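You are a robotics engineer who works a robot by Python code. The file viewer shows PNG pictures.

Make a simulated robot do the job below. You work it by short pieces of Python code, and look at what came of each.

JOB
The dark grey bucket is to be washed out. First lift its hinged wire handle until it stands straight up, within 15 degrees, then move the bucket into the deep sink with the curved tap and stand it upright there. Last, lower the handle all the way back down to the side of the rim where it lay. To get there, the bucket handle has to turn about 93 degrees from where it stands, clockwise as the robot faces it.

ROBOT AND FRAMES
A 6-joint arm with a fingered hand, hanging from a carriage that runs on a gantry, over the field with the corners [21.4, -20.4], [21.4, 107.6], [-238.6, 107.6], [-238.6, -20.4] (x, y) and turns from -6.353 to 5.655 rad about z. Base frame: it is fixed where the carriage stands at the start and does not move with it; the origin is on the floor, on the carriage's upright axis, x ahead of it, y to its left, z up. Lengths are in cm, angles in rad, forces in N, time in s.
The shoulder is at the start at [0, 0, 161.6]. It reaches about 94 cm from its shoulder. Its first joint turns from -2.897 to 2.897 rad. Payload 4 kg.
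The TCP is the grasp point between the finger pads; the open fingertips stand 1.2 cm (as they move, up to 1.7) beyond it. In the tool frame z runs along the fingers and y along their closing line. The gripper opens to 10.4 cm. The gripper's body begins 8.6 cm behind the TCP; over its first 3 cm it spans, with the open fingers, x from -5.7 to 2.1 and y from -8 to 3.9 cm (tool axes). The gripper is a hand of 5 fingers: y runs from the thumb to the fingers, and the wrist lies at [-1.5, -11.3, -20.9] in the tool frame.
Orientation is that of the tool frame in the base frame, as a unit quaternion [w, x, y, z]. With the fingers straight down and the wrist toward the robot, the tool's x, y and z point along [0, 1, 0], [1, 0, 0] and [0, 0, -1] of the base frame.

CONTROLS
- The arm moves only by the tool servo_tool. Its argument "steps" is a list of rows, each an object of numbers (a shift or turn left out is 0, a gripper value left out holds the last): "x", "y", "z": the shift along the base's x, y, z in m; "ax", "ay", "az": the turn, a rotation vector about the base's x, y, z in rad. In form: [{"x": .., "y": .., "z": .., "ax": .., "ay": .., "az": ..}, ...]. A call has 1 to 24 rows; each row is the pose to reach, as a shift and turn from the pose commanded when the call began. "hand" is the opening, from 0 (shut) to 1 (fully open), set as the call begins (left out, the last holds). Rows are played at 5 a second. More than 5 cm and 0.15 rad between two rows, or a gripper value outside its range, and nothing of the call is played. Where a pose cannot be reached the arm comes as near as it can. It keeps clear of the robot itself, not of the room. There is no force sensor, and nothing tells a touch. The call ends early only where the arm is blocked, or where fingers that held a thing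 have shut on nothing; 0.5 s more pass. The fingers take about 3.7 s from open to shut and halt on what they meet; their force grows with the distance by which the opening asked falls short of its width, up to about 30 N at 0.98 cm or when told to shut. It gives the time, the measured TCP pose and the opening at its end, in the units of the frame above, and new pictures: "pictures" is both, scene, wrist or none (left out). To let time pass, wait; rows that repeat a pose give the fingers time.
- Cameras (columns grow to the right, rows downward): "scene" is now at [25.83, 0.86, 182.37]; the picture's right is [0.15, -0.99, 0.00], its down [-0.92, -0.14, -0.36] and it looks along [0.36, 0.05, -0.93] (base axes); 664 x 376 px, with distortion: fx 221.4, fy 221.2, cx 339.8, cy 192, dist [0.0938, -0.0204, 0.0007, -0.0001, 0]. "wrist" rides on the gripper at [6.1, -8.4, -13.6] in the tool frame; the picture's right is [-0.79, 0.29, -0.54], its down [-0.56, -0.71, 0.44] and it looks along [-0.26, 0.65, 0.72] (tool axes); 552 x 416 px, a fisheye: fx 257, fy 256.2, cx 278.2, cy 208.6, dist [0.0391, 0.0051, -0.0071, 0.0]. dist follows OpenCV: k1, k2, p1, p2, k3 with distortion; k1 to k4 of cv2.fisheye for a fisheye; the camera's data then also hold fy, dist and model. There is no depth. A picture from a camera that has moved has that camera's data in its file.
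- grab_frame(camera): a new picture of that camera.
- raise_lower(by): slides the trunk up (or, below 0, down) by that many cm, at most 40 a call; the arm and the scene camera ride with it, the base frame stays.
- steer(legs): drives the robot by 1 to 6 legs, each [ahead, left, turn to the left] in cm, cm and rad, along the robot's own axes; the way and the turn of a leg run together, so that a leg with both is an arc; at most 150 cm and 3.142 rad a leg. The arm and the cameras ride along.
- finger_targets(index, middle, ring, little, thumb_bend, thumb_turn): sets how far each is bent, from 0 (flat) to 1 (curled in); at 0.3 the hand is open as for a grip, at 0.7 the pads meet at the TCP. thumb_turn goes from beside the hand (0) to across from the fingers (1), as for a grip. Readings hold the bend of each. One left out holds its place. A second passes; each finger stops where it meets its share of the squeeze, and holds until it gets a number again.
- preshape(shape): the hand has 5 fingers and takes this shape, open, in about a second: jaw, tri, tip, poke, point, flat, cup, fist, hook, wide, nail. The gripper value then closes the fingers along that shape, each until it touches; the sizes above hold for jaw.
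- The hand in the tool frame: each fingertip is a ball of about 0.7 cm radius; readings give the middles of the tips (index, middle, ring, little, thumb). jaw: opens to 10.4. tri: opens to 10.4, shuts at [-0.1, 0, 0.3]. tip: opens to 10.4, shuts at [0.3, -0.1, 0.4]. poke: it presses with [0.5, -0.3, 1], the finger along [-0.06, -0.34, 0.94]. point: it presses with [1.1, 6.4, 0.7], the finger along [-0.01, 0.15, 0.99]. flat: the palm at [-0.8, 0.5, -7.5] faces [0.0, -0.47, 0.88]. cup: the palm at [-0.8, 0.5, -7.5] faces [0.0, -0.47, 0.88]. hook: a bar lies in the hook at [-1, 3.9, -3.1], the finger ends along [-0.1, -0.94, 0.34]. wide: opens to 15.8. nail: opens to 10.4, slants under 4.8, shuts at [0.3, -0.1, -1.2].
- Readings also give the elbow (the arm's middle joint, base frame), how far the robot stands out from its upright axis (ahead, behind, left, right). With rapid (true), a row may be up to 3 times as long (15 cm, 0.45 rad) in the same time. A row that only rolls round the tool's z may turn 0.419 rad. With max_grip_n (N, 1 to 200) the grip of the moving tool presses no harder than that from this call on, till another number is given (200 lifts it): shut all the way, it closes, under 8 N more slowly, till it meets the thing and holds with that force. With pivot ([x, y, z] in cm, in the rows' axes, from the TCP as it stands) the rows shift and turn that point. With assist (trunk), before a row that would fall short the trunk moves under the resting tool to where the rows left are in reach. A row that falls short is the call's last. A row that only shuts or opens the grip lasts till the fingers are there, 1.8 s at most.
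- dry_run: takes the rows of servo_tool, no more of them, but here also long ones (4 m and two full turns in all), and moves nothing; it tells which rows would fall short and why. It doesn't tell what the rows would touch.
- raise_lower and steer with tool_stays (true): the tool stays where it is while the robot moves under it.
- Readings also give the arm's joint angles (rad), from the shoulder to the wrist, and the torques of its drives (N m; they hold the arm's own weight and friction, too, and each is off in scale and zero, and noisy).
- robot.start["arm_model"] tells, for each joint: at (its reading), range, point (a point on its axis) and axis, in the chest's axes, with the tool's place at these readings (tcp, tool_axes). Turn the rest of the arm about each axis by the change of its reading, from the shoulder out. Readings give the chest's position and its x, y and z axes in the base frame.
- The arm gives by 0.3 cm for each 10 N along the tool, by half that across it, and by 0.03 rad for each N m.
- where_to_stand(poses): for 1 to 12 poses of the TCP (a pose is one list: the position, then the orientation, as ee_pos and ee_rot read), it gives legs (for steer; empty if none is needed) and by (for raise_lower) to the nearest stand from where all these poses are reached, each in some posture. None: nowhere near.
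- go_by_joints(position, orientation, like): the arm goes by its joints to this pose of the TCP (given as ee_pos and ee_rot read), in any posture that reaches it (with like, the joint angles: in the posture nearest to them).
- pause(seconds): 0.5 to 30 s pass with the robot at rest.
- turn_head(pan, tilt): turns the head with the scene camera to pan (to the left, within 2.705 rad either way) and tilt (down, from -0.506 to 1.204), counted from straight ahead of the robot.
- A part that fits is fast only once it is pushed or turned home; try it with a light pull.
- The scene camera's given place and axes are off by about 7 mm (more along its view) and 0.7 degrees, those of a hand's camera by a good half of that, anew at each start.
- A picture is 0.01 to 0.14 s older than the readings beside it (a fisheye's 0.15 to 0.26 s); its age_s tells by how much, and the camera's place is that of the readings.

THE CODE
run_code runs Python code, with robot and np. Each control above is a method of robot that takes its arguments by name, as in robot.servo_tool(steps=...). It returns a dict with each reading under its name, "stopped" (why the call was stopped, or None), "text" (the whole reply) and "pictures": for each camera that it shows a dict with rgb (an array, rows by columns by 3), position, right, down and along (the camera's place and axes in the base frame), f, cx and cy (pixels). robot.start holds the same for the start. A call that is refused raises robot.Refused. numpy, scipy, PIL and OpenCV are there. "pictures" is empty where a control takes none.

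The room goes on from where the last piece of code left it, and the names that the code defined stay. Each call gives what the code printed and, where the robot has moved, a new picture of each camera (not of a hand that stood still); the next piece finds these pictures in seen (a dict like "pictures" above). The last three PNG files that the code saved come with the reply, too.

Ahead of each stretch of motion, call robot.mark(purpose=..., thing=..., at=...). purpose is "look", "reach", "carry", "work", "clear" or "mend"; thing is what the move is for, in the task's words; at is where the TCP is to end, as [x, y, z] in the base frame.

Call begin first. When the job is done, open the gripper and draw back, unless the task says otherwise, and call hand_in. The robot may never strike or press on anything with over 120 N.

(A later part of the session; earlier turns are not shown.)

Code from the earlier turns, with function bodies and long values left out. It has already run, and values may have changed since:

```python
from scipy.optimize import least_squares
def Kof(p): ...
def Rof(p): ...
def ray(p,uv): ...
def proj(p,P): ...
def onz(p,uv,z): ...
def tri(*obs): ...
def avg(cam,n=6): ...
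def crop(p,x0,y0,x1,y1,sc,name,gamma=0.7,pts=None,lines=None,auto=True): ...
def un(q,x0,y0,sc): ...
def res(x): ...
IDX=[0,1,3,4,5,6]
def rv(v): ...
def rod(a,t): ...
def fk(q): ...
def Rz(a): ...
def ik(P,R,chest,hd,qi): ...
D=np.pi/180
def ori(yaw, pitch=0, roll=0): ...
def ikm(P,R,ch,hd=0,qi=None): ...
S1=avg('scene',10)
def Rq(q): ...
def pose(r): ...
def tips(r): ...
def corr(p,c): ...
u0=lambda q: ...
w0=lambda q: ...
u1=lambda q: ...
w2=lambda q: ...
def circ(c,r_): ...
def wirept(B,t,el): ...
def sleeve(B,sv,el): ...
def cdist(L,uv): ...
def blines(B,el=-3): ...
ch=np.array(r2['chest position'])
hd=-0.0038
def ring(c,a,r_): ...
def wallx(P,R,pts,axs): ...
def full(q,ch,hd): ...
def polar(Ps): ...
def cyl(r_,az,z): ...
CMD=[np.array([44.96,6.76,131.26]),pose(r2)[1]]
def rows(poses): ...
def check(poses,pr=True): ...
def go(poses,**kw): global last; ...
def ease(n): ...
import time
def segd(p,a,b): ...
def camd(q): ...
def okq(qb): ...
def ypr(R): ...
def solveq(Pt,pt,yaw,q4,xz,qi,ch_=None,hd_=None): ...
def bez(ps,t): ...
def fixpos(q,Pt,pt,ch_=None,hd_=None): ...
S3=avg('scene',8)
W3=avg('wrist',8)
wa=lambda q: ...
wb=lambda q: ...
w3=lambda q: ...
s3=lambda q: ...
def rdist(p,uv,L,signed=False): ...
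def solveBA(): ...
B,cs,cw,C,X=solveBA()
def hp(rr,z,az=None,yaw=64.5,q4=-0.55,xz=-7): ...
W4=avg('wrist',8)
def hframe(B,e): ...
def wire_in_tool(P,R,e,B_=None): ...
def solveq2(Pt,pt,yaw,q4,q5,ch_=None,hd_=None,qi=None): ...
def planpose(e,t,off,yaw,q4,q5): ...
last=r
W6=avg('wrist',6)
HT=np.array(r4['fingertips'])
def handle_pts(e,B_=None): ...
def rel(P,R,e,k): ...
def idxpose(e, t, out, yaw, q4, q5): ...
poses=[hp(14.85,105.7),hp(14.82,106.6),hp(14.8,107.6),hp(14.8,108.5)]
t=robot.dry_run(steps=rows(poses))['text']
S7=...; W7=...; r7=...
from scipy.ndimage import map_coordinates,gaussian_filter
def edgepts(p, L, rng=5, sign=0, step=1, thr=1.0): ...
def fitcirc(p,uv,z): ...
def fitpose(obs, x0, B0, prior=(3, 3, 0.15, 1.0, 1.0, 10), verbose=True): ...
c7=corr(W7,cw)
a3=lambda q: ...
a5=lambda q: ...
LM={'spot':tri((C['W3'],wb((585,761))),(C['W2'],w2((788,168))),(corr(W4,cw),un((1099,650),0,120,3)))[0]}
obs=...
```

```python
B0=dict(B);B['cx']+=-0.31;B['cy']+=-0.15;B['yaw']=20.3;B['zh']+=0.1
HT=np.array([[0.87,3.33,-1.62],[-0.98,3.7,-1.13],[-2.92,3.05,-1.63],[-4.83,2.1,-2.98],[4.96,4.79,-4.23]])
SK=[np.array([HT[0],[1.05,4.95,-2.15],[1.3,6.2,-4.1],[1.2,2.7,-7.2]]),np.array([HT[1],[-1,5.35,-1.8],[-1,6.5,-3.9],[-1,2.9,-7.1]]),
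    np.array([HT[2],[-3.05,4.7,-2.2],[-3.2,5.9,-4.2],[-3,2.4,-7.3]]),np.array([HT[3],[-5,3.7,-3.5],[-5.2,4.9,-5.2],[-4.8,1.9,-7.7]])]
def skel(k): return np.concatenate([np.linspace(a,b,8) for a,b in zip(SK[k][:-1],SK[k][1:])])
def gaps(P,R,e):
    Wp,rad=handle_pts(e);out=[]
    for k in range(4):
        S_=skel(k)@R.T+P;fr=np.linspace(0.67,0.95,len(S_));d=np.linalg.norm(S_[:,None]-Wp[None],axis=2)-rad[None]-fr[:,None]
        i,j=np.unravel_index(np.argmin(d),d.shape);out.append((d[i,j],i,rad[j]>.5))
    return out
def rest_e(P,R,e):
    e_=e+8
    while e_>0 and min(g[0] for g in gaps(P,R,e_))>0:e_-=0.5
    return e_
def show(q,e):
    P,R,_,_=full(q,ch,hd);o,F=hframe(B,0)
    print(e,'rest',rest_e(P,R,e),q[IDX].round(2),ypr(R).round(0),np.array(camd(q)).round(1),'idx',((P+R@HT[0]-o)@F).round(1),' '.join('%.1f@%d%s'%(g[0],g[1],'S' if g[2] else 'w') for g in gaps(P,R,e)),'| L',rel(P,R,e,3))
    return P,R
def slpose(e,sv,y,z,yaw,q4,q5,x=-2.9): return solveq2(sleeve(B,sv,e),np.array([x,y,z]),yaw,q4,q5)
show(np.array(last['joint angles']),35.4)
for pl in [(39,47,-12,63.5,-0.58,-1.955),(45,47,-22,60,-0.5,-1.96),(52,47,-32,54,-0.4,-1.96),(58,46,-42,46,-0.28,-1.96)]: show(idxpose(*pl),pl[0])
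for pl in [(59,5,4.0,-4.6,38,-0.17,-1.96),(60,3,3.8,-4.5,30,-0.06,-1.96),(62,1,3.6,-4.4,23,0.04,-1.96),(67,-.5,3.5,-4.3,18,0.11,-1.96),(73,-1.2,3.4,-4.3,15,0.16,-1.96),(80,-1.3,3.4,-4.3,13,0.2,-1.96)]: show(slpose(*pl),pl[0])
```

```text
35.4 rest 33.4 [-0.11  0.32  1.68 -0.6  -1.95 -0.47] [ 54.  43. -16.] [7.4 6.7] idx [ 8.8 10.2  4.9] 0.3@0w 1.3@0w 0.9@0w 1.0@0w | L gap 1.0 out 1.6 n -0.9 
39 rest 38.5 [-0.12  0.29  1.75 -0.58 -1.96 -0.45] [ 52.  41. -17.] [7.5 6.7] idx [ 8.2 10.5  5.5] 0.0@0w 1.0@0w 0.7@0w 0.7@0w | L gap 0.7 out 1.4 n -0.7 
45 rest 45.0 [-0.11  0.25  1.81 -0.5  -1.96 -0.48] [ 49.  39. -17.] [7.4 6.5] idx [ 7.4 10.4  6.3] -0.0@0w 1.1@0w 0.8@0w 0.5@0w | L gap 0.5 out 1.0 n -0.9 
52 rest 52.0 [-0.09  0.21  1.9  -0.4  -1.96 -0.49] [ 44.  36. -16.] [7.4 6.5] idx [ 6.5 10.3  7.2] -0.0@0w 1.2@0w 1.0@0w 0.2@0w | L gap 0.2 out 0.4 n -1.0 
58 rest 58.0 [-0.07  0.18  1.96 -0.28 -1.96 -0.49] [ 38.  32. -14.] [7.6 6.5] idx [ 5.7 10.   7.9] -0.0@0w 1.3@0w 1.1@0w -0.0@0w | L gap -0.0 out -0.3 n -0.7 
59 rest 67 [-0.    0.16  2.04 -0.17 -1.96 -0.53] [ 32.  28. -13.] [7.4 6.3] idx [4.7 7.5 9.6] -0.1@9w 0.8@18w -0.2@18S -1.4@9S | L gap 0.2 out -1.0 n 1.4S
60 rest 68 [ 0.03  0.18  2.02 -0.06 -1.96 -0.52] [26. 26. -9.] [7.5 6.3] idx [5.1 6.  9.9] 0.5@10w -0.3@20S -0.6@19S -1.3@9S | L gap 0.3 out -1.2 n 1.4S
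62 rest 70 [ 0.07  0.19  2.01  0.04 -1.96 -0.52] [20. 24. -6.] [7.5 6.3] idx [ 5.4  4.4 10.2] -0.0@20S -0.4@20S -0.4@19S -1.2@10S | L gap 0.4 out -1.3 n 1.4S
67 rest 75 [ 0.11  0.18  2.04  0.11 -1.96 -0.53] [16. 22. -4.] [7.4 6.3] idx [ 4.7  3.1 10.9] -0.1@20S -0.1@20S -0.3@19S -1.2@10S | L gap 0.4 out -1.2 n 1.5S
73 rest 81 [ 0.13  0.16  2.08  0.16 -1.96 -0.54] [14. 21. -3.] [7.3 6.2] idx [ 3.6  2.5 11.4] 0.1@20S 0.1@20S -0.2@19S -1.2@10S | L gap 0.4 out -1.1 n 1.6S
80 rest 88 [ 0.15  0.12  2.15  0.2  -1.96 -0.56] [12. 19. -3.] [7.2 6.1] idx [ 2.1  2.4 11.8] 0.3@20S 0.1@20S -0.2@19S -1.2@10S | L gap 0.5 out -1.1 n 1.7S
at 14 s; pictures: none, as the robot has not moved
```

```python
poses=[]
for pl in [(37.5,47,-8,64.3,-0.59,-1.955),(41,47,-15,62.5,-0.55,-1.955),(45.5,47,-24,59,-0.49,-1.96),(50,47,-33,54,-0.41,-1.96),(54,46.5,-42,48.5,-0.33,-1.96)]: poses.append(show(idxpose(*pl),pl[0]))
for pl in [(56,4.3,2.45,-4.65,42.5,-0.24,-1.96),(57,3.0,2.35,-4.65,36.5,-0.15,-1.96),(58,1.4,2.35,-4.7,30.5,-0.07,-1.96),(60,-.3,2.35,-4.7,25.5,0.0,-1.96),(63,-1.7,2.35,-4.75,22,0.05,-1.96),(67,-2.6,2.35,-4.8,19.5,0.09,-1.96),(71.5,-3.0,2.35,-4.8,18,0.115,-1.96),(75,-3.1,2.35,-4.8,17,0.13,-1.96)]: poses.append(show(slpose(*pl,x=-4.85),pl[0]))
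check(poses)
print(robot.dry_run(steps=rows(poses))['text'])
```

```text
37.5 rest 37.5 [-0.12  0.29  1.73 -0.59 -1.96 -0.45] [ 53.  42. -17.] [7.5 6.7] idx [ 8.3 10.5  5.3] -0.0@0w 1.0@0w 0.6@0w 0.8@0w | L gap 0.8 out 1.5 n -0.6 
41 rest 41.0 [-0.11  0.27  1.77 -0.55 -1.96 -0.47] [ 51.  41. -17.] [7.4 6.6] idx [ 7.9 10.5  5.8] -0.0@0w 1.0@0w 0.7@0w 0.7@0w | L gap 0.7 out 1.3 n -0.8 
45.5 rest 45.5 [-0.1   0.25  1.82 -0.49 -1.96 -0.48] [ 48.  39. -17.] [7.4 6.6] idx [ 7.4 10.4  6.4] -0.0@0w 1.1@0w 0.8@0w 0.4@0w | L gap 0.4 out 0.9 n -0.9 
50 rest 50.0 [-0.09  0.22  1.88 -0.41 -1.96 -0.48] [ 44.  36. -16.] [7.5 6.5] idx [ 6.7 10.3  6.9] -0.0@0w 1.2@0w 0.9@0w 0.1@0w | L gap 0.1 out 0.4 n -0.8 
54 rest 54.5 [-0.08  0.2   1.92 -0.33 -1.96 -0.48] [ 40.  34. -15.] [7.6 6.6] idx [ 6.2 10.1  7.4] -0.0@0w 1.3@0w 1.0@0w -0.2@0w | L gap -0.1 out -0.1 n -0.7 
56 rest 57.5 [-0.04  0.19  1.96 -0.24 -1.96 -0.5 ] [ 36.  31. -13.] [7.5 6.4] idx [5.6 8.6 8.1] 0.4@3w 1.3@20w 1.2@20S -0.2@3S | L gap 0.0 out -1.5 n 0.2S
57 rest 58.0 [-0.02  0.2   1.95 -0.15 -1.96 -0.5 ] [ 31.  30. -10.] [7.6 6.4] idx [5.9 7.8 8.4] 0.8@2w 1.3@20w 0.2@21S -0.1@3S | L gap 0.1 out -1.6 n 0.1S
58 rest 59.5 [ 0.01  0.21  1.93 -0.07 -1.96 -0.5 ] [27. 28. -8.] [7.6 6.5] idx [6.3 6.5 8.6] 1.4@1w 0.3@22S -0.2@21S -0.1@3S | L gap 0.2 out -1.7 n 0.1S
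60 rest 60.5 [ 0.05  0.23  1.93  0.   -1.96 -0.5 ] [23. 27. -6.] [7.6 6.4] idx [6.3 5.  9.1] 0.7@21S -0.1@22S -0.1@21S -0.1@4S | L gap 0.2 out -1.7 n 0.2S
63 rest 63.0 [ 0.08  0.23  1.94  0.05 -1.96 -0.52] [20. 26. -5.] [7.5 6.3] idx [6.  3.7 9.5] 0.0@22S 0.1@22S 0.0@21S -0.0@4S | L gap 0.2 out -1.8 n 0.2S
67 rest 66.5 [ 0.1   0.21  1.97  0.09 -1.96 -0.53] [18. 25. -4.] [7.4 6.2] idx [5.4 2.9 9.9] 0.1@22S 0.2@22S 0.1@21S 0.0@4S | L gap 0.3 out -1.8 n 0.3S
71.5 rest 71.0 [ 0.12  0.19  2.01  0.12 -1.96 -0.55] [16. 23. -4.] [7.3 6.2] idx [ 4.5  2.5 10.3] 0.3@22S 0.3@22S 0.1@21S 0.0@4S | L gap 0.3 out -1.8 n 0.4S
75 rest 74.0 [ 0.13  0.17  2.04  0.13 -1.96 -0.55] [16. 22. -4.] [7.3 6.1] idx [ 3.8  2.4 10.6] 0.3@22S 0.3@22S 0.1@21S 0.0@4S | L gap 0.3 out -1.7 n 0.5S
[ 42.465 -17.691 114.1  ] [-0.118  0.294  1.727 -0.59  -1.955 -0.454] e0.00 step 0.8 0.027 xmax 51.1 47.0
[ 41.995 -17.897 114.489] [-0.112  0.274  1.771 -0.55  -1.955 -0.47 ] e0.00 step 0.6 0.037 xmax 50.7 46.3
[ 41.285 -18.148 114.949] [-0.104  0.251  1.821 -0.49  -1.96  -0.479] e0.00 step 0.9 0.063 xmax 50.2 45.6
[ 40.449 -18.375 115.316] [-0.094  0.224  1.875 -0.41  -1.96  -0.483] e0.00 step 0.9 0.090 xmax 49.6 44.8
[ 39.687 -18.606 115.652] [-0.081  0.201  1.922 -0.33  -1.96  -0.478] e0.00 step 0.9 0.098 xmax 49.0 44.0
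[ 39.3   -20.07  116.143] [-0.038  0.186  1.961 -0.24  -1.96  -0.502] e0.00 step 1.6 0.107 xmax 48.7 43.6
[ 39.67  -20.53  116.257] [-0.017  0.199  1.949 -0.15  -1.96  -0.5  ] e0.00 step 0.6 0.111 xmax 49.2 44.2
[ 40.135 -21.354 116.405] [ 0.013  0.214  1.934 -0.07  -1.96  -0.495] e0.00 step 1.0 0.111 xmax 49.6 44.8
[ 40.504 -22.473 116.699] [ 0.046  0.225  1.929 -0.    -1.96  -0.503] e0.00 step 1.2 0.093 xmax 49.8 45.1
[ 40.526 -23.609 117.012] [ 0.077  0.226  1.939  0.05  -1.96  -0.517] e0.00 step 1.2 0.065 xmax 49.7 44.9
[ 40.131 -24.491 117.35 ] [ 0.102  0.213  1.968  0.09  -1.96  -0.533] e0.00 step 1.0 0.049 xmax 49.2 44.2
[ 39.408 -25.075 117.676] [ 0.12   0.191  2.009  0.115 -1.96  -0.546] e0.00 step 1.0 0.034 xmax 48.4 43.1
[ 38.743 -25.36  117.876] [ 0.13   0.171  2.043  0.13  -1.96  -0.552] e0.00 step 0.8 0.023 xmax 47.6 42.2
every row is in reach
fingertips at the last pose, as now bent (base frame): [[42.0, -23.3, 118.2], [42.7, -25.2, 117.6], [42.9, -27.0, 118.4], [43.0, -28.9, 120.2], [43.0, -18.6, 119.6]]
at 14 s; pictures: scene, wrist
```

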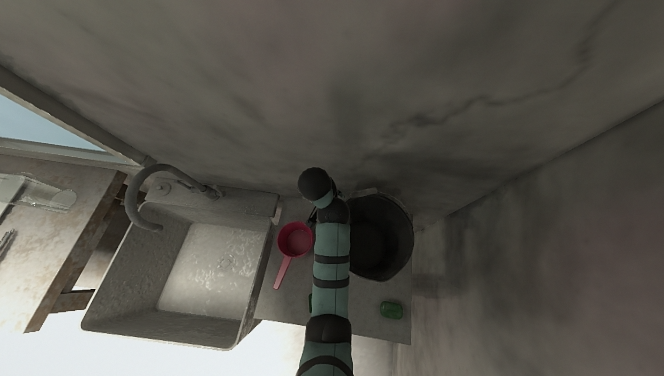

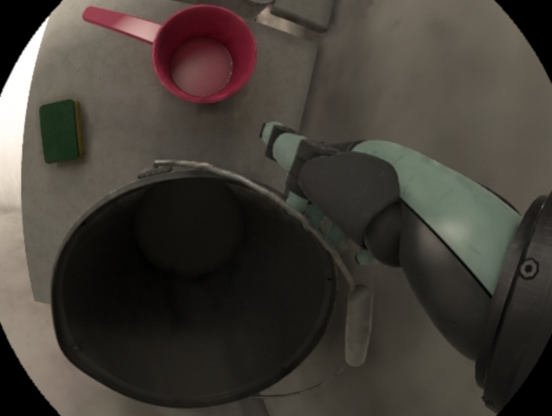

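```python
r8=go(poses[:5])
W8=avg('wrist',6);S8=avg('scene',6)
crop(corr(W8,cw),0,100,460,416,3,'a.png',lines=blines(B,54),pts=tips(r8))
crop(corr(S8,cs),290,160,430,290,7,'b.png',lines=blines(B,54))
```

```text
stopped None err [-0.117 -0.104 -0.002] [ 0.006 -0.002 -0.001] 
 q [-0.077, 0.199, 0.0, 1.927, -0.314, -1.96, -0.494] tq [-0.38, 12.96, 0.36, 7.95, 0.02, 0.26, 0.14] 
 grip 3.98 [0.6, 0.53, 0.58, 0.67, 0.76, 0.13] [[0.92, 3.28, -1.7], [-0.98, 3.7, -1.13], [-2.92, 3.05, -1.63], [-4.83, 2.07, -2.95], [4.96, 4.79, -4.23]] chest [-1.39, -20.0, 161.61]
at 15 s; pictures: scene, wrist, a.png, b.png
```

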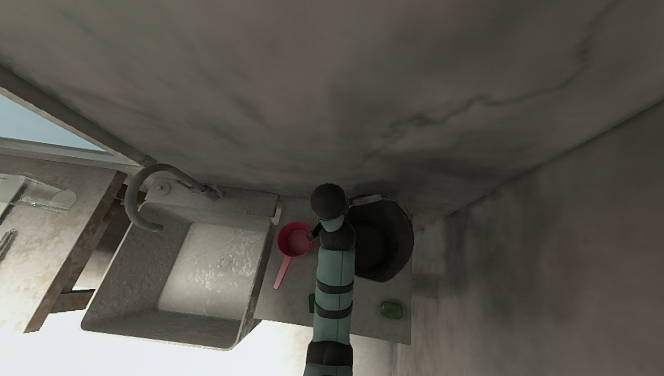

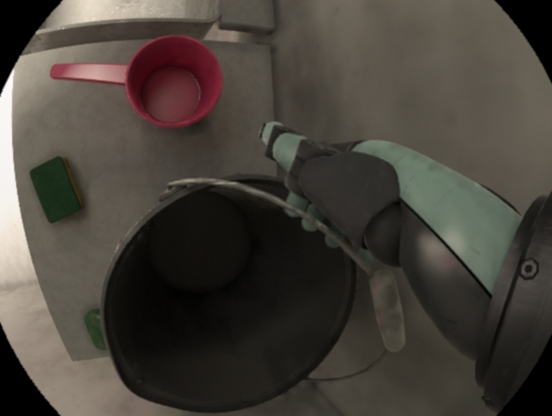

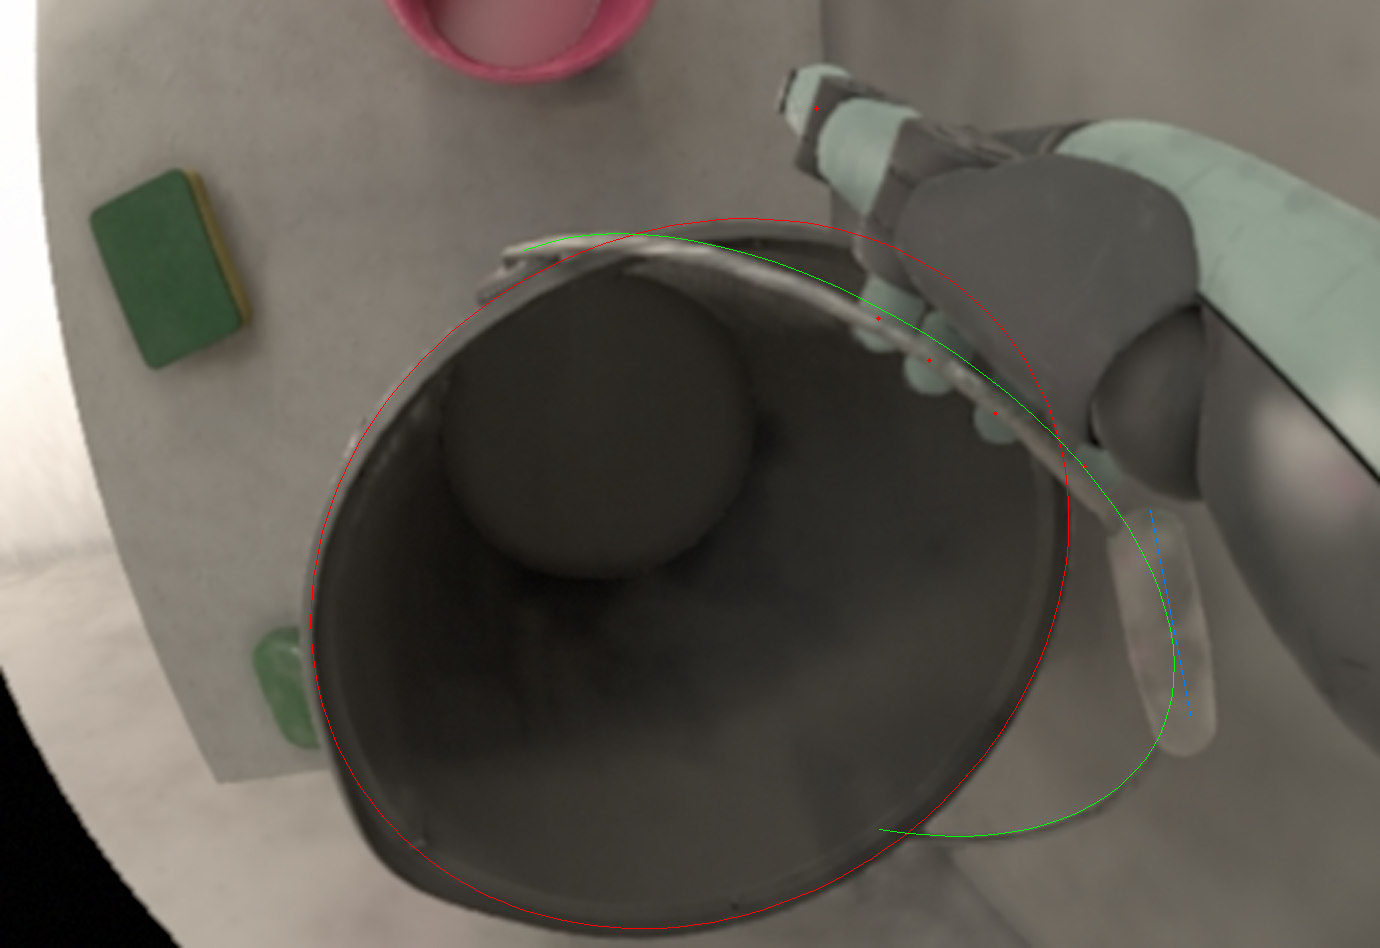

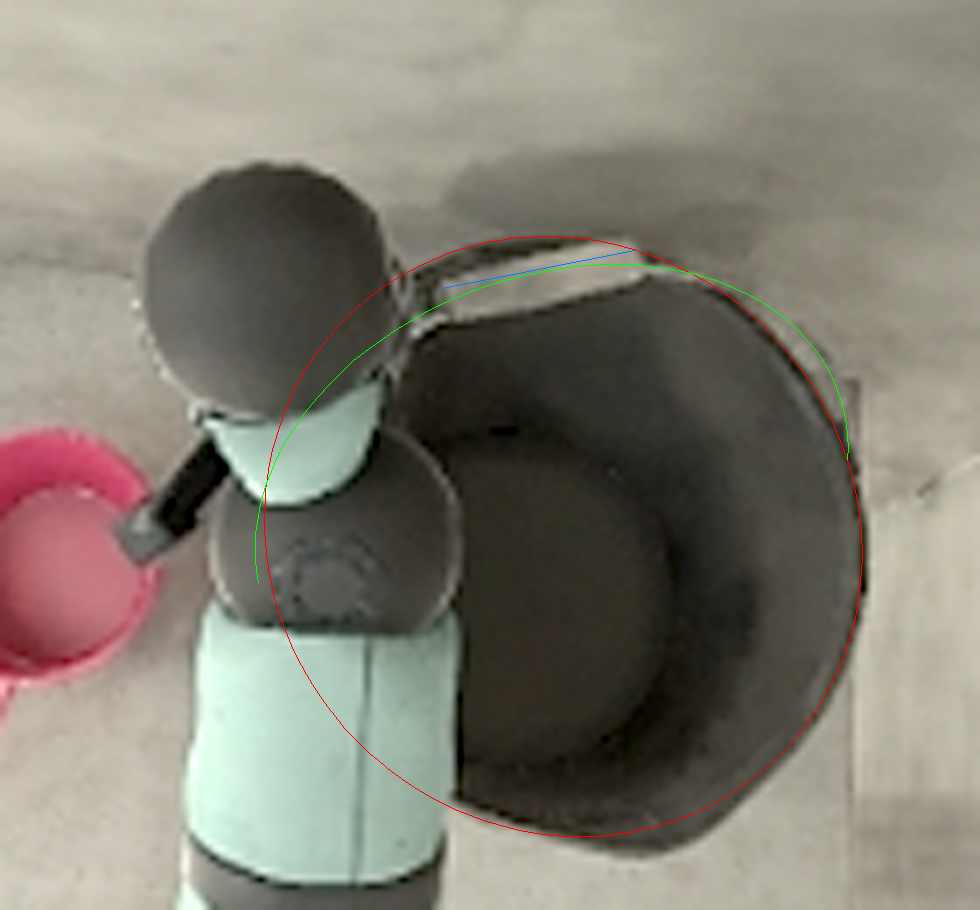

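```python
c8=corr(W8,cw);s8=corr(S8,cs);b7=lambda q:un(q,290,160,7)
gL=tri((c8,a3((1146,535))),(s8,b7((446,303))));gR=tri((c8,a3((1185,725))),(s8,b7((642,260))));print(gL,gR,sleeve(B,[B['L'],-B['L']],56))
obs=[(c8,'rim',a3([(750,237),(750,218),(470,340),(300,600),(1070,540),(1020,720),(920,835),(800,908),(640,938),(500,918)])),
(c8,'base',a3([(443,430),(480,525),(600,579),(720,520),(756,420),(700,310)])),
(c8,'wire',a3([(600,243),(700,257),(800,288),(900,338),(1000,412),(1080,488),(1120,790),(1050,826),(970,840)])),(c8,'gL',a3((1146,535))),(c8,'gR',a3((1185,725))),(c8,'axis',a3([(1158,600),(1175,670)])),
(s8,'gL',b7((446,303))),(s8,'gR',b7((642,260))),(c8,'pin',a3((510,252)))]
x8,tf=fitpose(obs,[0,0,0,0,0,0,56],B,prior=(3,3,0.3,1,1,10))
Sc=tf(sleeve(B,0,x8[6]))[0]
print('dia',np.linalg.norm(ray(c8,a3((1124,640)))-ray(c8,a3((1208,623))))*np.linalg.norm(Sc-c8['position']))
P,R=pose(r8);print((tf(sleeve(B,[4.2,-4.2],x8[6]))-P)@R)
crop(c8,270,170,430,370,5,'a.png',gamma=0.9)
```

```text
(array([ 45.128, -20.241, 119.973]), [0.04, 0.04]) (array([ 48.624, -28.303, 119.305]), [0.14, 0.14]) [[ 45.53  -20.191 119.697]
 [ 48.467 -28.132 119.697]]
fit [-0.325  0.012  0.29   0.311 -0.115  1.184 55.197] sd [0.081 0.053 0.079 0.387 0.366 0.401 0.88 ] 
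 [-1.6  0.3 -0.2 -0.4  0.   1.9  1.4  1.4  0.2  1.5 -0.3  1.3  1.3  0.7  0.1 -0.   0.5  0.5 -0.3 -0.5  0.2  0.   0.9  0.7 -0.1 -0.  -1.6  1.2  1.6
  0.8  0.5 -0.4 -0.2 -0.7 -0.1 -0.2  0.2 -0.1  0.   1.   0.3 -0.1  0.1]
dia 2.2008833402129637
[[ -5.913   0.514  -4.086]
 [-13.23   -1.717  -0.616]]
at 15 s; pictures: a.png
```

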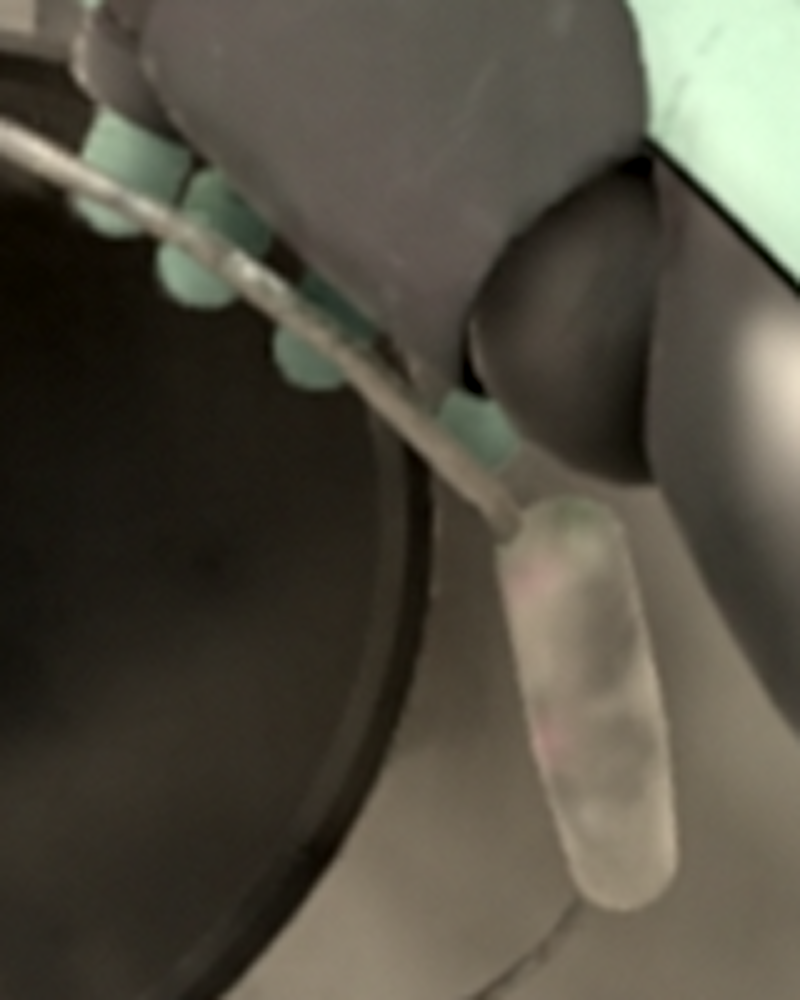

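```python
B['cx']-=0.3;B['yaw']=21.5;B['zh']+=0.1;B['g']=14.85
def handle_pts(e,B_=None):
    B_=B if B_ is None else B_
    Wp=wirept(B_,np.linspace(-80,80,321),e);Sp=sleeve(B_,np.linspace(-B_['L']+0.3,B_['L']-0.3,40),e)
    return np.r_[Wp,Sp],np.r_[np.full(len(Wp),0.2),np.full(len(Sp),1.1)]
show(np.array(last['joint angles']),55.5)
poses=[]
for pl in [(56,4.9,0.8,-4.45,43,-0.25,-1.96),(56.5,4.0,0.9,-4.45,37,-0.16,-1.96),(57,2.8,1.0,-4.5,31.5,-0.08,-1.96),(58,1.3,1.1,-4.55,27,-0.02,-1.96),(60,-.2,1.25,-4.6,24,0.02,-1.96),(63,-1.5,1.4,-4.65,21.5,0.06,-1.96),(67,-2.4,1.5,-4.7,19.5,0.09,-1.96),(72,-2.9,1.55,-4.75,18,0.11,-1.96),(77,-3.0,1.6,-4.8,17,0.125,-1.96),(81.5,-3.0,1.6,-4.8,16,0.135,-1.96),(84.5,-3.0,1.6,-4.8,15.3,0.145,-1.96)]: poses.append(show(slpose(*pl,x=-4.85),pl[0]))
t=robot.dry_run(steps=rows(poses))['text'];print(t)
if t.startswith('every'):
    r9=go(poses)
    W9=avg('wrist',6);S9=avg('scene',6)
    crop(corr(W9,cw),0,100,460,416,3,'a.png',lines=blines(B,84.5),pts=tips(r9))
    crop(corr(S9,cs),290,160,430,290,7,'b.png',lines=blines(B,84.5))
```

```text
55.5 rest 53.5 [-0.08  0.2   1.93 -0.31 -1.96 -0.49] [ 40.  33. -15.] [7.5 6.5] idx [6.6 9.7 7.4] 0.5@0w 1.8@0w 1.5@0w 0.4@0S | L gap 0.4 out -1.0 n -1.3S
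56 rest 53.5 [-0.07  0.21  1.92 -0.25 -1.96 -0.46] [ 36.  32. -12.] [7.7 6.6] idx [7.1 9.7 7.6] 0.8@0w 1.9@0w 1.7@0w 0.3@0S | L gap 0.3 out -1.1 n -1.4S
56.5 rest 55.5 [-0.06  0.22  1.91 -0.16 -1.96 -0.46] [ 32.  30. -10.] [7.8 6.7] idx [7.5 9.1 7.9] 1.1@0w 2.1@0w 1.6@22S 0.1@0S | L gap 0.1 out -1.3 n -1.3S
57 rest 56.0 [-0.03  0.23  1.9  -0.08 -1.96 -0.46] [28. 29. -7.] [7.8 6.7] idx [7.8 8.1 8.2] 1.4@0w 2.0@23S 0.9@22S 0.1@0S | L gap 0.1 out -1.4 n -1.2S
58 rest 57.0 [-0.    0.24  1.89 -0.02 -1.96 -0.46] [24. 28. -6.] [7.8 6.7] idx [7.9 6.7 8.5] 1.7@0w 1.0@23S 0.6@22S 0.1@0S | L gap 0.1 out -1.5 n -1.1S
60 rest 59.5 [ 0.03  0.25  1.9   0.02 -1.96 -0.48] [22. 27. -5.] [7.7 6.6] idx [7.7 5.3 8.8] 1.2@23S 0.7@23S 0.6@22S 0.1@0S | L gap 0.1 out -1.6 n -0.9S
63 rest 62.5 [ 0.06  0.24  1.92  0.06 -1.96 -0.5 ] [20. 26. -4.] [7.6 6.4] idx [7.1 4.  9.3] 0.7@23S 0.7@23S 0.6@22S 0.0@0S | L gap 0.1 out -1.6 n -0.7S
67 rest 66.0 [ 0.09  0.22  1.95  0.09 -1.96 -0.52] [18. 25. -4.] [7.5 6.3] idx [6.4 3.1 9.8] 0.7@23S 0.7@23S 0.5@22S 0.1@0S | L gap 0.1 out -1.7 n -0.5S
72 rest 70.5 [ 0.11  0.2   2.    0.11 -1.96 -0.53] [16. 23. -4.] [7.4 6.2] idx [ 5.3  2.6 10.2] 0.7@23S 0.7@23S 0.5@22S 0.1@1S | L gap 0.1 out -1.8 n -0.4S
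77 rest 75.0 [ 0.13  0.17  2.05  0.12 -1.96 -0.54] [15. 22. -4.] [7.3 6.2] idx [ 4.2  2.4 10.5] 0.7@23S 0.7@23S 0.5@22S 0.1@1S | L gap 0.1 out -1.8 n -0.2S
81.5 rest 79.0 [ 0.14  0.14  2.09  0.14 -1.96 -0.55] [15. 21. -4.] [7.3 6.2] idx [ 3.2  2.4 10.7] 0.8@23S 0.8@23S 0.5@22S 0.1@1S | L gap 0.1 out -1.9 n -0.1S
84.5 rest 82.5 [ 0.15  0.12  2.11  0.14 -1.96 -0.55] [14. 21. -4.] [7.3 6.1] idx [ 2.5  2.4 10.8] 0.9@23S 0.8@23S 0.5@22S 0.1@1S | L gap 0.1 out -1.9 n 0.0S
every row is in reach
fingertips at the last pose, as now bent (base frame): [[40.4, -23.8, 118.5], [41.0, -25.6, 117.9], [41.1, -27.5, 118.7], [41.2, -29.4, 120.5], [41.5, -19.1, 120.1]]
stopped None err [-0.035 -0.068  0.126] [-0.     0.001  0.008] 
 q [0.148, 0.126, 0.0, 2.11, 0.15, -1.963, -0.564] tq [-0.02, 12.63, 0.37, 8.15, -0.09, 0.46, 0.16] 
 grip 3.98 [0.59, 0.53, 0.58, 0.67, 0.76, 0.13] [[0.87, 3.36, -1.63], [-0.98, 3.7, -1.13], [-2.92, 3.05, -1.63], [-4.83, 2.07, -2.95], [4.96, 4.79, -4.23]] chest [-1.39, -20.0, 161.61]
at 18 s; pictures: scene, wrist, a.png, b.png
```

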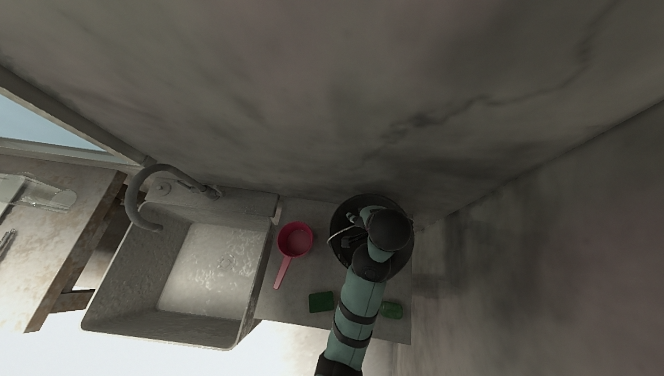

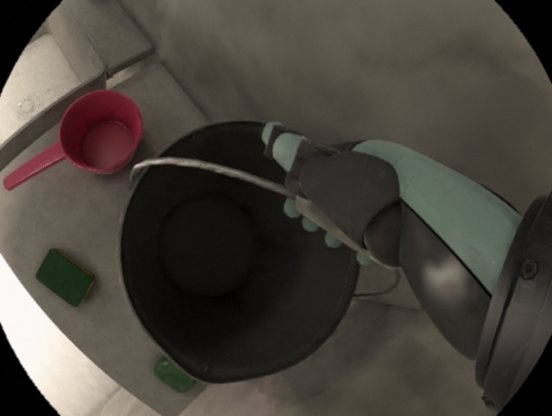

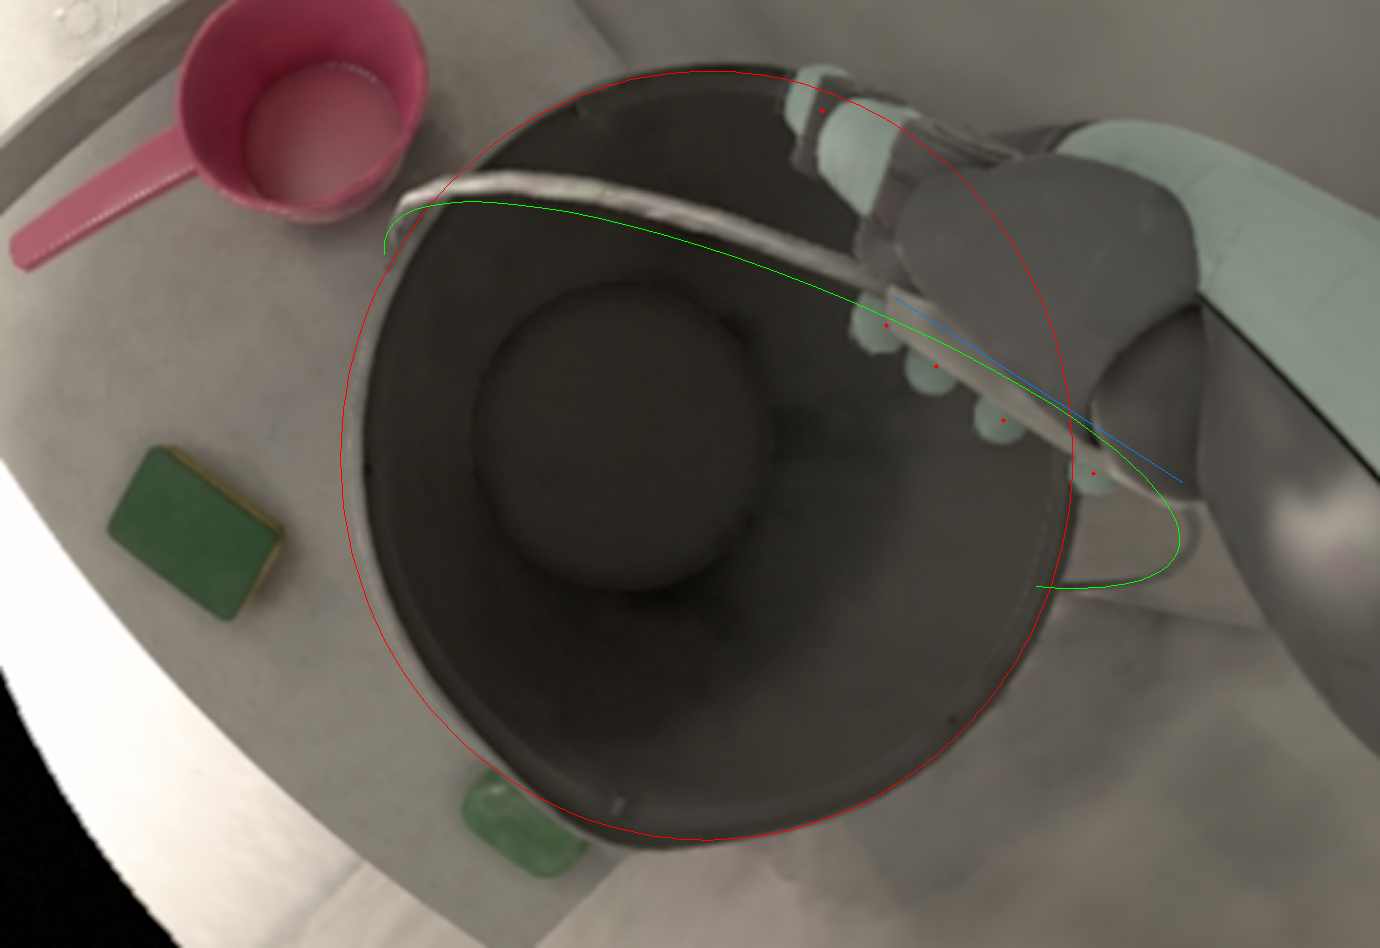

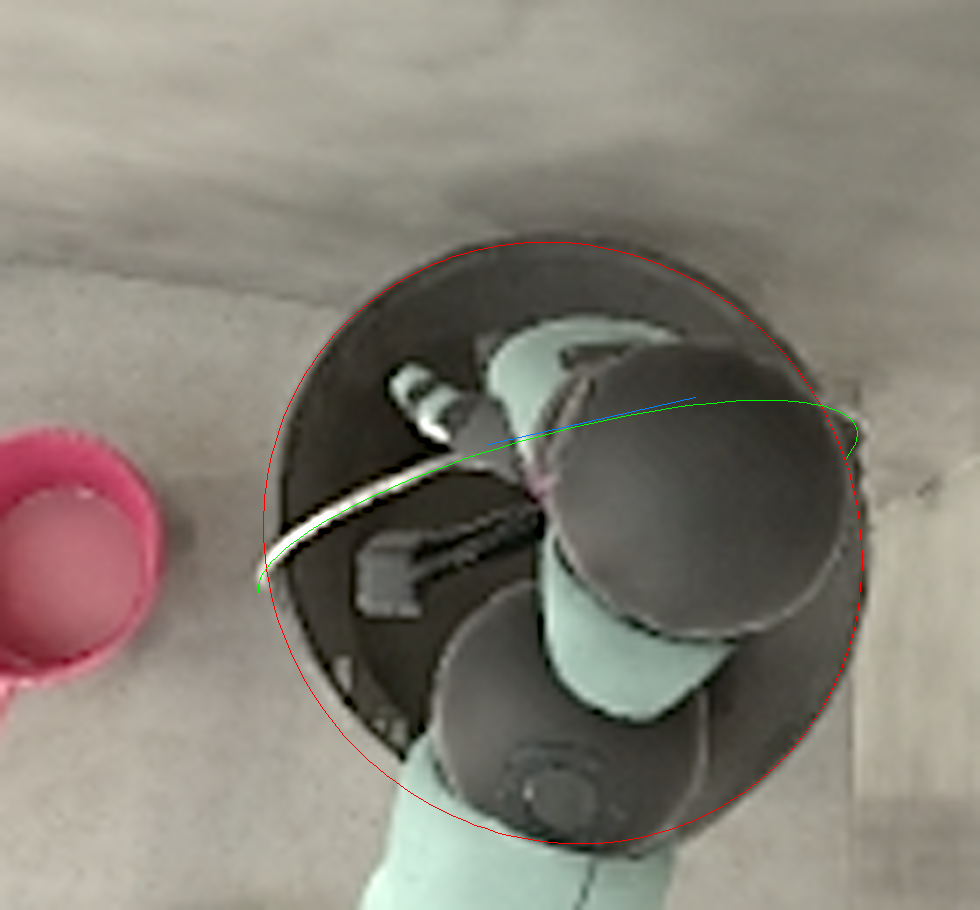

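```python
c9=corr(W9,cw);s9=corr(S9,cs)
obs=[(c9,'rim',a3([(700,63),(560,103),(362,440),(347,440),(400,630),(1078,470),(1020,670),(900,785),(800,828)])),
(c9,'base',a3([(472,435),(510,540),(625,591),(740,535),(776,435),(630,282)])),
(c9,'wire',a3([(430,190),(510,181),(620,197),(720,225),(850,272),(1192,545),(1140,585),(1080,587)])),(s9,'wire',b7([(280,552),(340,508),(400,479),(445,460)])),
(s9,'rim',b7([(560,232),(400,275),(280,500),(310,620),(868,570)]))]
x9,tf=fitpose(obs,[0,0,0,0,0,0,84],B,prior=(3,3,0.3,1,1,10))
P,R=pose(r9);print('sleeve in tool',(tf(sleeve(B,[4.2,0,-4.2],x9[6]))-P)@R)
# scoop rim from three views
sc=[(C['W3'],w3([(280,140),(305,82),(390,45),(470,82),(494,140),(465,215),(385,249),(310,220)])),(c8,[(126,80),(172,36),(223,80),(175,127)]),(c9,[(60,135),(105,90.5),(143,125),(98,174)]),(C['W2'],w3([(280,738),(350,665),(425,738),(360,808)]))]
o=least_squares(lambda x:np.concatenate([np.prod(rdist(p,uv,circ(x[:3],x[3]),True),axis=1) for p,uv in sc]),[38,1,92,6],loss='soft_l1');print('scoop',o.x,o.fun.round(1))
S3c=C['S3']
for z in(85.2,86.5):print('sink rim',z,onz(S3c,s3([(55,690),(300,738),(630,778),(668,745),(735,500),(795,275),(700,238),(310,188),(170,410)]),z).round(1).tolist())
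for z in(53,55,57):print('floor',z,onz(S3c,s3([(348,617),(680,660),(485,272),(770,308),(420,440)]),z).round(1).tolist())
print('drain',tri((C['W0'],un((295,762),0,170,4)),(C['W2'],un((47,636),0,0,2)),(S3c,s3((624,432))),(c9,a3((78,17)))))
for px in((225,165),(240,225),(270,270),(320,290),(362,293),(280,85)):
    d=ray(S3c,s3(px));print('tap',S3c['position']+d*(41.9-S3c['position'][1])/d[1])
G=np.array([-1.9,1.3,-5.0])
for cz in(161.6,164.7):
  for rad in(41,46,52,58):
    print(cz,rad,[round(ypr(full(solveq2(np.array([rad,0,z]),G,0,0,-1.98,np.array([0,0,cz]),0),np.array([0,0,cz]),0)[1])[1]) for z in(122.4,125,128,130,132,134)])
```

```text
fit [ 0.141 -0.046  0.308  0.573 -0.649 -1.075 82.739] sd [0.108 0.072 0.101 0.438 0.479 0.524 0.967] 
 [ 0.2 -1.1 -0.8 -1.3 -1.7 -1.1  0.7 -0.3 -0.4 -0.2 -0.2  0.1 -0.1 -0.7 -0.6 -0.5 -0.4 -0.2  0.1 -0.1 -0.5 -0.3  1.1  0.8  0.8  0.8  0.7  0.5  0.1
  0.2  1.8  0.4  0.  -0.   1.   0.6 -0.6 -0.1]
sleeve in tool [[ 2.157  1.133 -5.303]
 [-2.019  1.559 -5.153]
 [-6.195  1.985 -5.002]]
scoop [36.201  0.704 92.244  7.169] [-0.6 -1.2 -0.2  1.1  0.6 -0.1 -0.2  0.   1.6 -0.9 -1.8  1.2  1.4 -0.1 -0.6 -2.6 -0.2  0.4  0.7  0.6]
sink rim 85.2 [[-2.6, 68.2, 85.2], [-3.8, 45.9, 85.2], [-3.5, 16.7, 85.2], [-0.8, 14.3, 85.2], [19.1, 14.6, 85.2], [41.9, 15.0, 85.2], [44.6, 26.4, 85.2], [44.4, 68.9, 85.2], [20.8, 71.1, 85.2]]
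sink rim 86.5 [[-2.2, 67.0, 86.5], [-3.4, 45.1, 86.5], [-3.1, 16.3, 86.5], [-0.5, 13.9, 86.5], [19.2, 14.2, 86.5], [41.7, 14.6, 86.5], [44.3, 25.8, 86.5], [44.2, 67.7, 86.5], [20.8, 69.9, 86.5]]
floor 53 [[-0.7, 68.0, 53.0], [-0.7, 26.9, 53.0], [42.4, 69.5, 53.0], [42.7, 28.6, 53.0], [19.8, 68.6, 53.0]]
floor 55 [[-0.3, 66.7, 55.0], [-0.3, 26.2, 55.0], [42.2, 68.1, 55.0], [42.4, 27.9, 55.0], [19.8, 67.2, 55.0]]
floor 57 [[0.1, 65.3, 57.0], [0.1, 25.5, 57.0], [41.9, 66.7, 57.0], [42.1, 27.1, 57.0], [19.9, 65.9, 57.0]]
drain (array([23.925, 41.924, 56.318]), [0.26, 0.29, 0.44, 0.45])
tap [ 37.627  41.9   121.607]
tap [ 34.215  41.9   118.542]
tap [ 31.861  41.9   114.759]
tap [ 31.381  41.9   109.983]
tap [ 31.957  41.9   106.07 ]
tap [ 44.091  41.9   120.902]
161.6 41 [22, 17, 12, 9, 6, 2]
161.6 46 [24, 20, 15, 11, 8, 5]
161.6 52 [29, 25, 19, 16, 12, 9]
161.6 58 [40, 33, 27, 23, 19, 16]
164.7 41 [27, 23, 18, 14, 11, 7]
164.7 46 [30, 25, 20, 16, 13, 10]
164.7 52 [36, 30, 25, 21, 18, 14]
164.7 58 [54, 42, 34, 29, 25, 21]
at 18 s; pictures: none, as the robot has not moved
```

```python
robot.mark(purpose="reach",thing="bucket handle",at=[float(v) for v in CMD[0]])
r10=go([(CMD[0].copy(),CMD[1].copy())],hand=0.0,max_grip_n=14)
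print(r10['text'])
time.sleep(1.5)
W10=avg('wrist',6);S10=avg('scene',6)
print(robot.dry_run(steps=[dict(z=0.0)])['text'],tips(r10))
crop(corr(W10,cw),0,100,460,416,3,'a.png',lines=blines(B,84.5),pts=tips(r10))
crop(corr(S10,cs),290,160,430,290,7,'b.png',lines=blines(B,84.5))
```

```text
stopped None err [ 0.005 -0.038  0.136] [0.003 0.009 0.007] 
 q [0.148, 0.131, 0.0, 2.107, 0.148, -1.967, -0.562] tq [-0.45, 13.74, 0.23, 9.28, -0.14, 0.71, 0.16] 
 grip 1.56 [0.87, 0.92, 0.84, 0.74, 0.81, 0.14] [[0.76, 0.76, -4.27], [-0.98, 0.33, -4.67], [-2.71, 0.33, -3.96], [-4.59, 1.26, -3.52], [3.89, 5.24, -4.32]] chest [-1.4, -20.0, 161.61]
clock: 20.6
ee_pos: [37.09, -25.75, 118.29]
ee_rot: [-0.089, 0.597, 0.779, -0.166]
grip_width: 1.56
shape: hook
bend: [0.87, 0.92, 0.84, 0.74, 0.81, 0.14]
fingertips: [[0.76, 0.76, -4.27], [-0.98, 0.33, -4.67], [-2.71, 0.33, -3.96], [-4.59, 1.26, -3.52], [3.89, 5.24, -4.32]]
joint angles: [0.148, 0.131, 0.0, 2.107, 0.148, -1.967, -0.562]
joint torques: [-0.45, 13.74, 0.23, 9.28, -0.14, 0.71, 0.16]
elbow: [6.98, -21.0, 124.84]
joints allow a turn about the tool's z of: [0.175, 0.0]
trunk travel left (down, up): [-56.6, 3.2]
robot x, y, heading: [-1.39, -20.02, -0.009]
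stands out: [46.4, 9.4, 9.4, 11.3]
chest position: [-1.4, -20.0, 161.61]
chest axes: [[1.0, -0.0039, -0.0002], [0.0039, 1.0, 0.0], [0.0002, 0.0, 1.0]]
head pan, tilt: [0.148, 1.201]
every row is in reach
fingertips at the last pose, as now bent (base frame): [[38.9, -24.2, 121.8], [39.1, -25.8, 122.5], [39.4, -27.6, 122.0], [40.6, -29.3, 121.3], [42.1, -20.1, 120.1]] [[ 39.01  -24.193 121.934]
 [ 39.228 -25.903 122.566]
 [ 39.456 -27.674 122.01 ]
 [ 40.655 -29.332 121.373]
 [ 42.22  -20.142 120.157]]
at 21 s; pictures: scene, wrist, a.png, b.png
```

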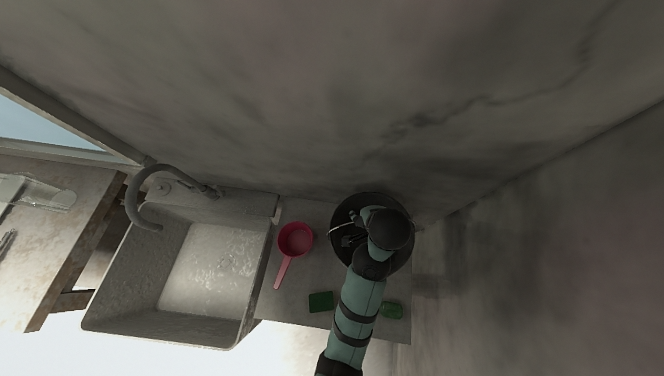

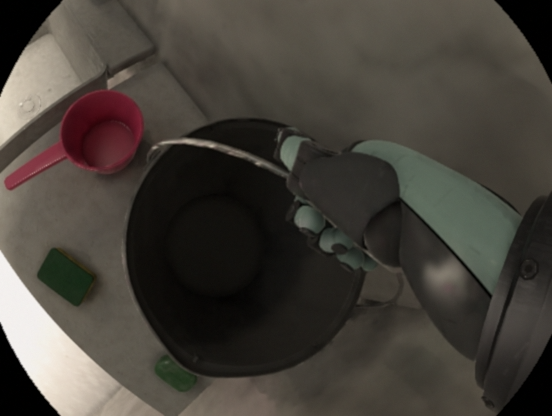

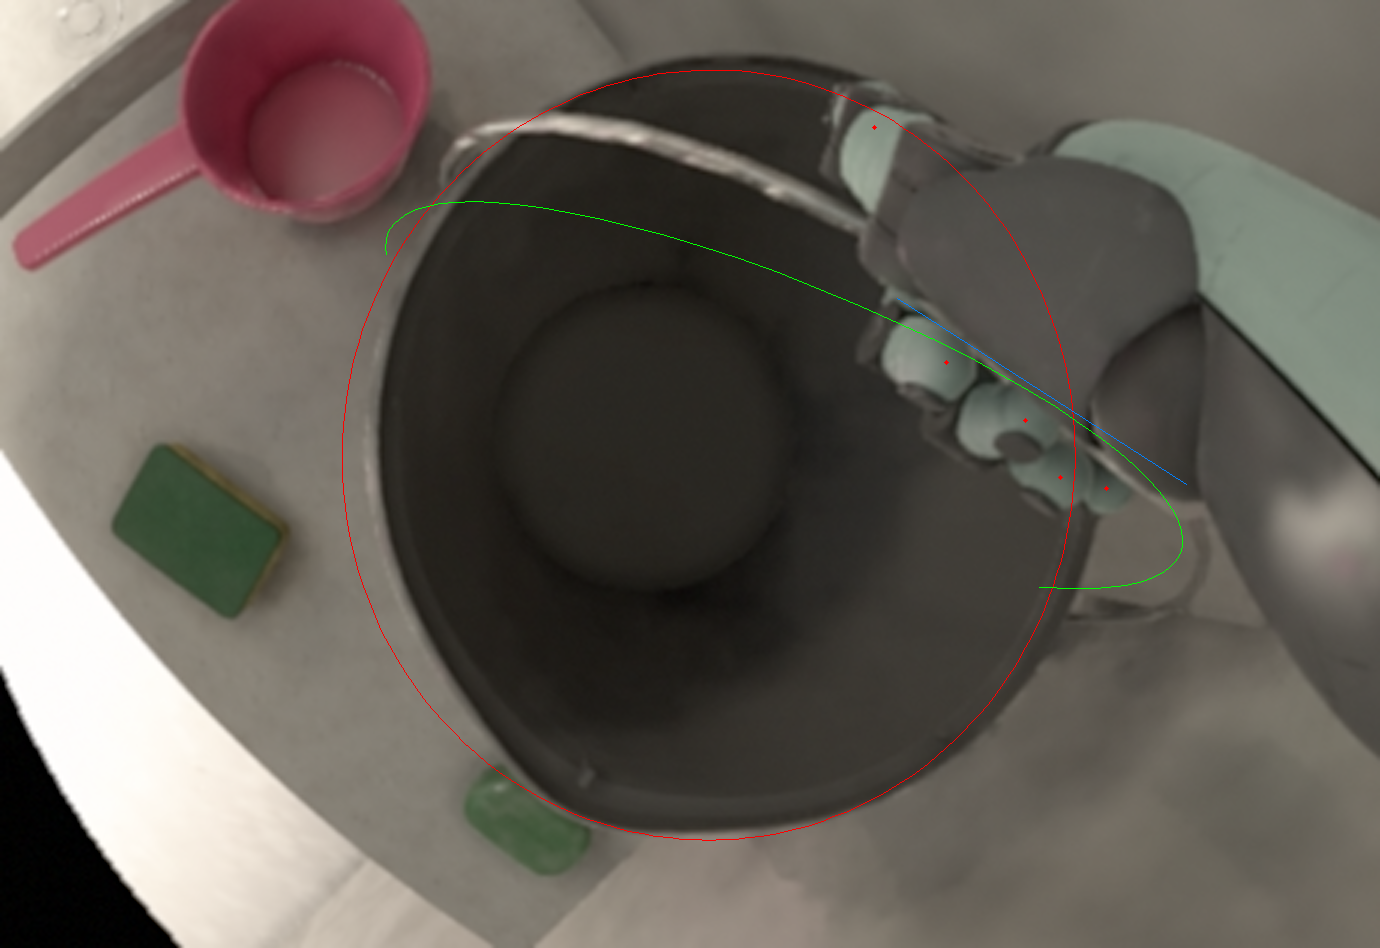

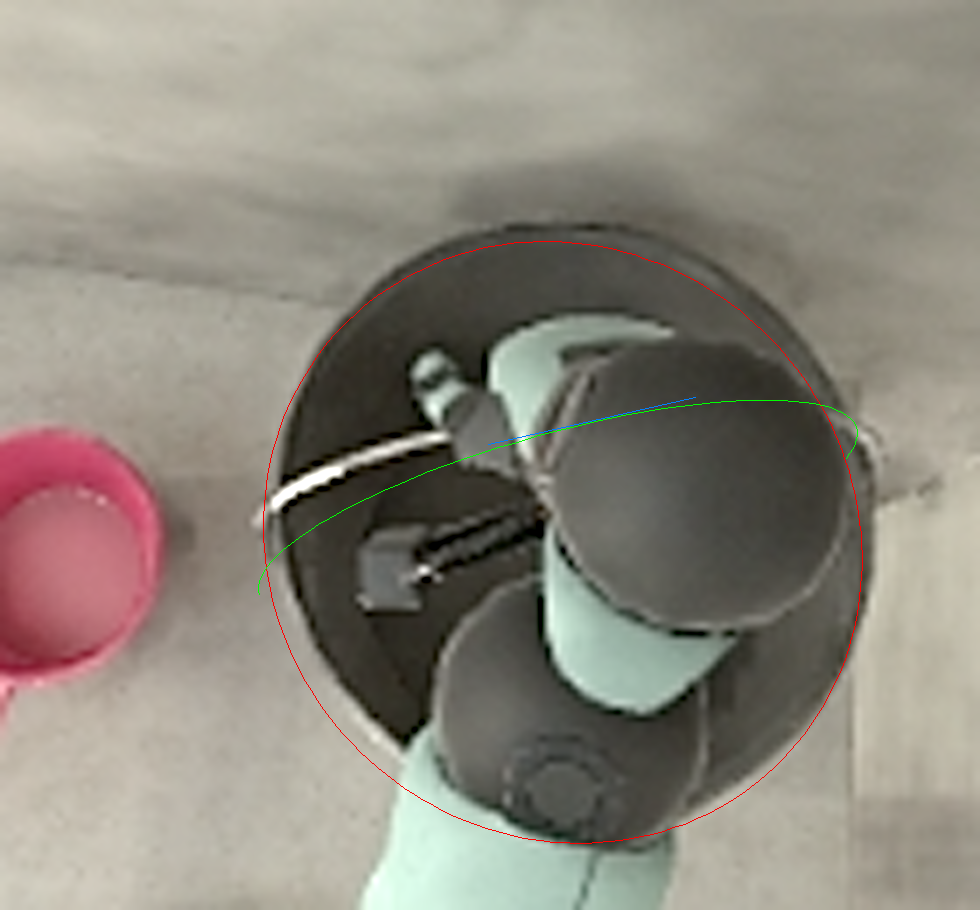

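```python
c10=corr(W10,cw);s10=corr(S10,cs)
obs=[(c10,'rim',a3([(740,54),(620,75),(378,440),(366,440),(420,640),(1097,520),(1030,680),(900,785),(800,820),(420,235)])),
(c10,'base',a3([(497,435),(535,535),(650,591),(760,535),(792,430),(650,283)])),
(c10,'wire',a3([(490,130),(570,124),(660,145),(760,184),(850,222),(1204,540),(1160,609),(1100,618)])),(s10,'wire',b7([(280,497),(330,472),(390,447),(445,436),(850,420)])),
(s10,'rim',b7([(560,222),(400,270),(283,540),(320,630),(877,560),(720,280)]))]
x10,tf=fitpose(obs,[1,0,0.5,0,0,-10,84],B,prior=(3,3,2,5,5,10))
P,R=pose(r10);SL=(tf(sleeve(B,[4.2,0,-4.2],x10[6]))-P)@R;HG=(tf([B['cx'],B['cy'],B['zh']])[0]-P)@R
print('sleeve in tool',SL,'hinge',HG)
crop(c10,0,100,460,416,3,'a.png',lines=[tf(l) for l in blines(B,x10[6])],pts=tips(r10))
crop(c10,270,160,420,320,6,'b.png',gamma=0.8)
```

```text
fit [ 1.091 -0.105  0.494 -1.379 -0.829 -7.854 85.84 ] sd [0.086 0.072 0.1   0.452 0.504 0.446 0.999] 
 [-0.6 -1.  -3.2  0.6  0.4  0.   0.9 -0.8 -0.6  0.9  0.2  0.5 -0.4  0.2  0.8 -0.2 -0.7 -0.8 -0.1  0.7 -0.2 -0.6  0.1 -0.   0.5  0.8  0.5  0.8 -0.1
 -0.8 -0.6 -0.2  0.9  1.  -0.2  0.  -0.  -0.  -0.3 -0.2  0.2]
sleeve in tool [[ 2.158  1.666 -5.627]
 [-2.037  1.574 -5.443]
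 [-6.232  1.483 -5.259]] hinge [-1.516  6.095  8.692]
at 21 s; pictures: a.png, b.png
```

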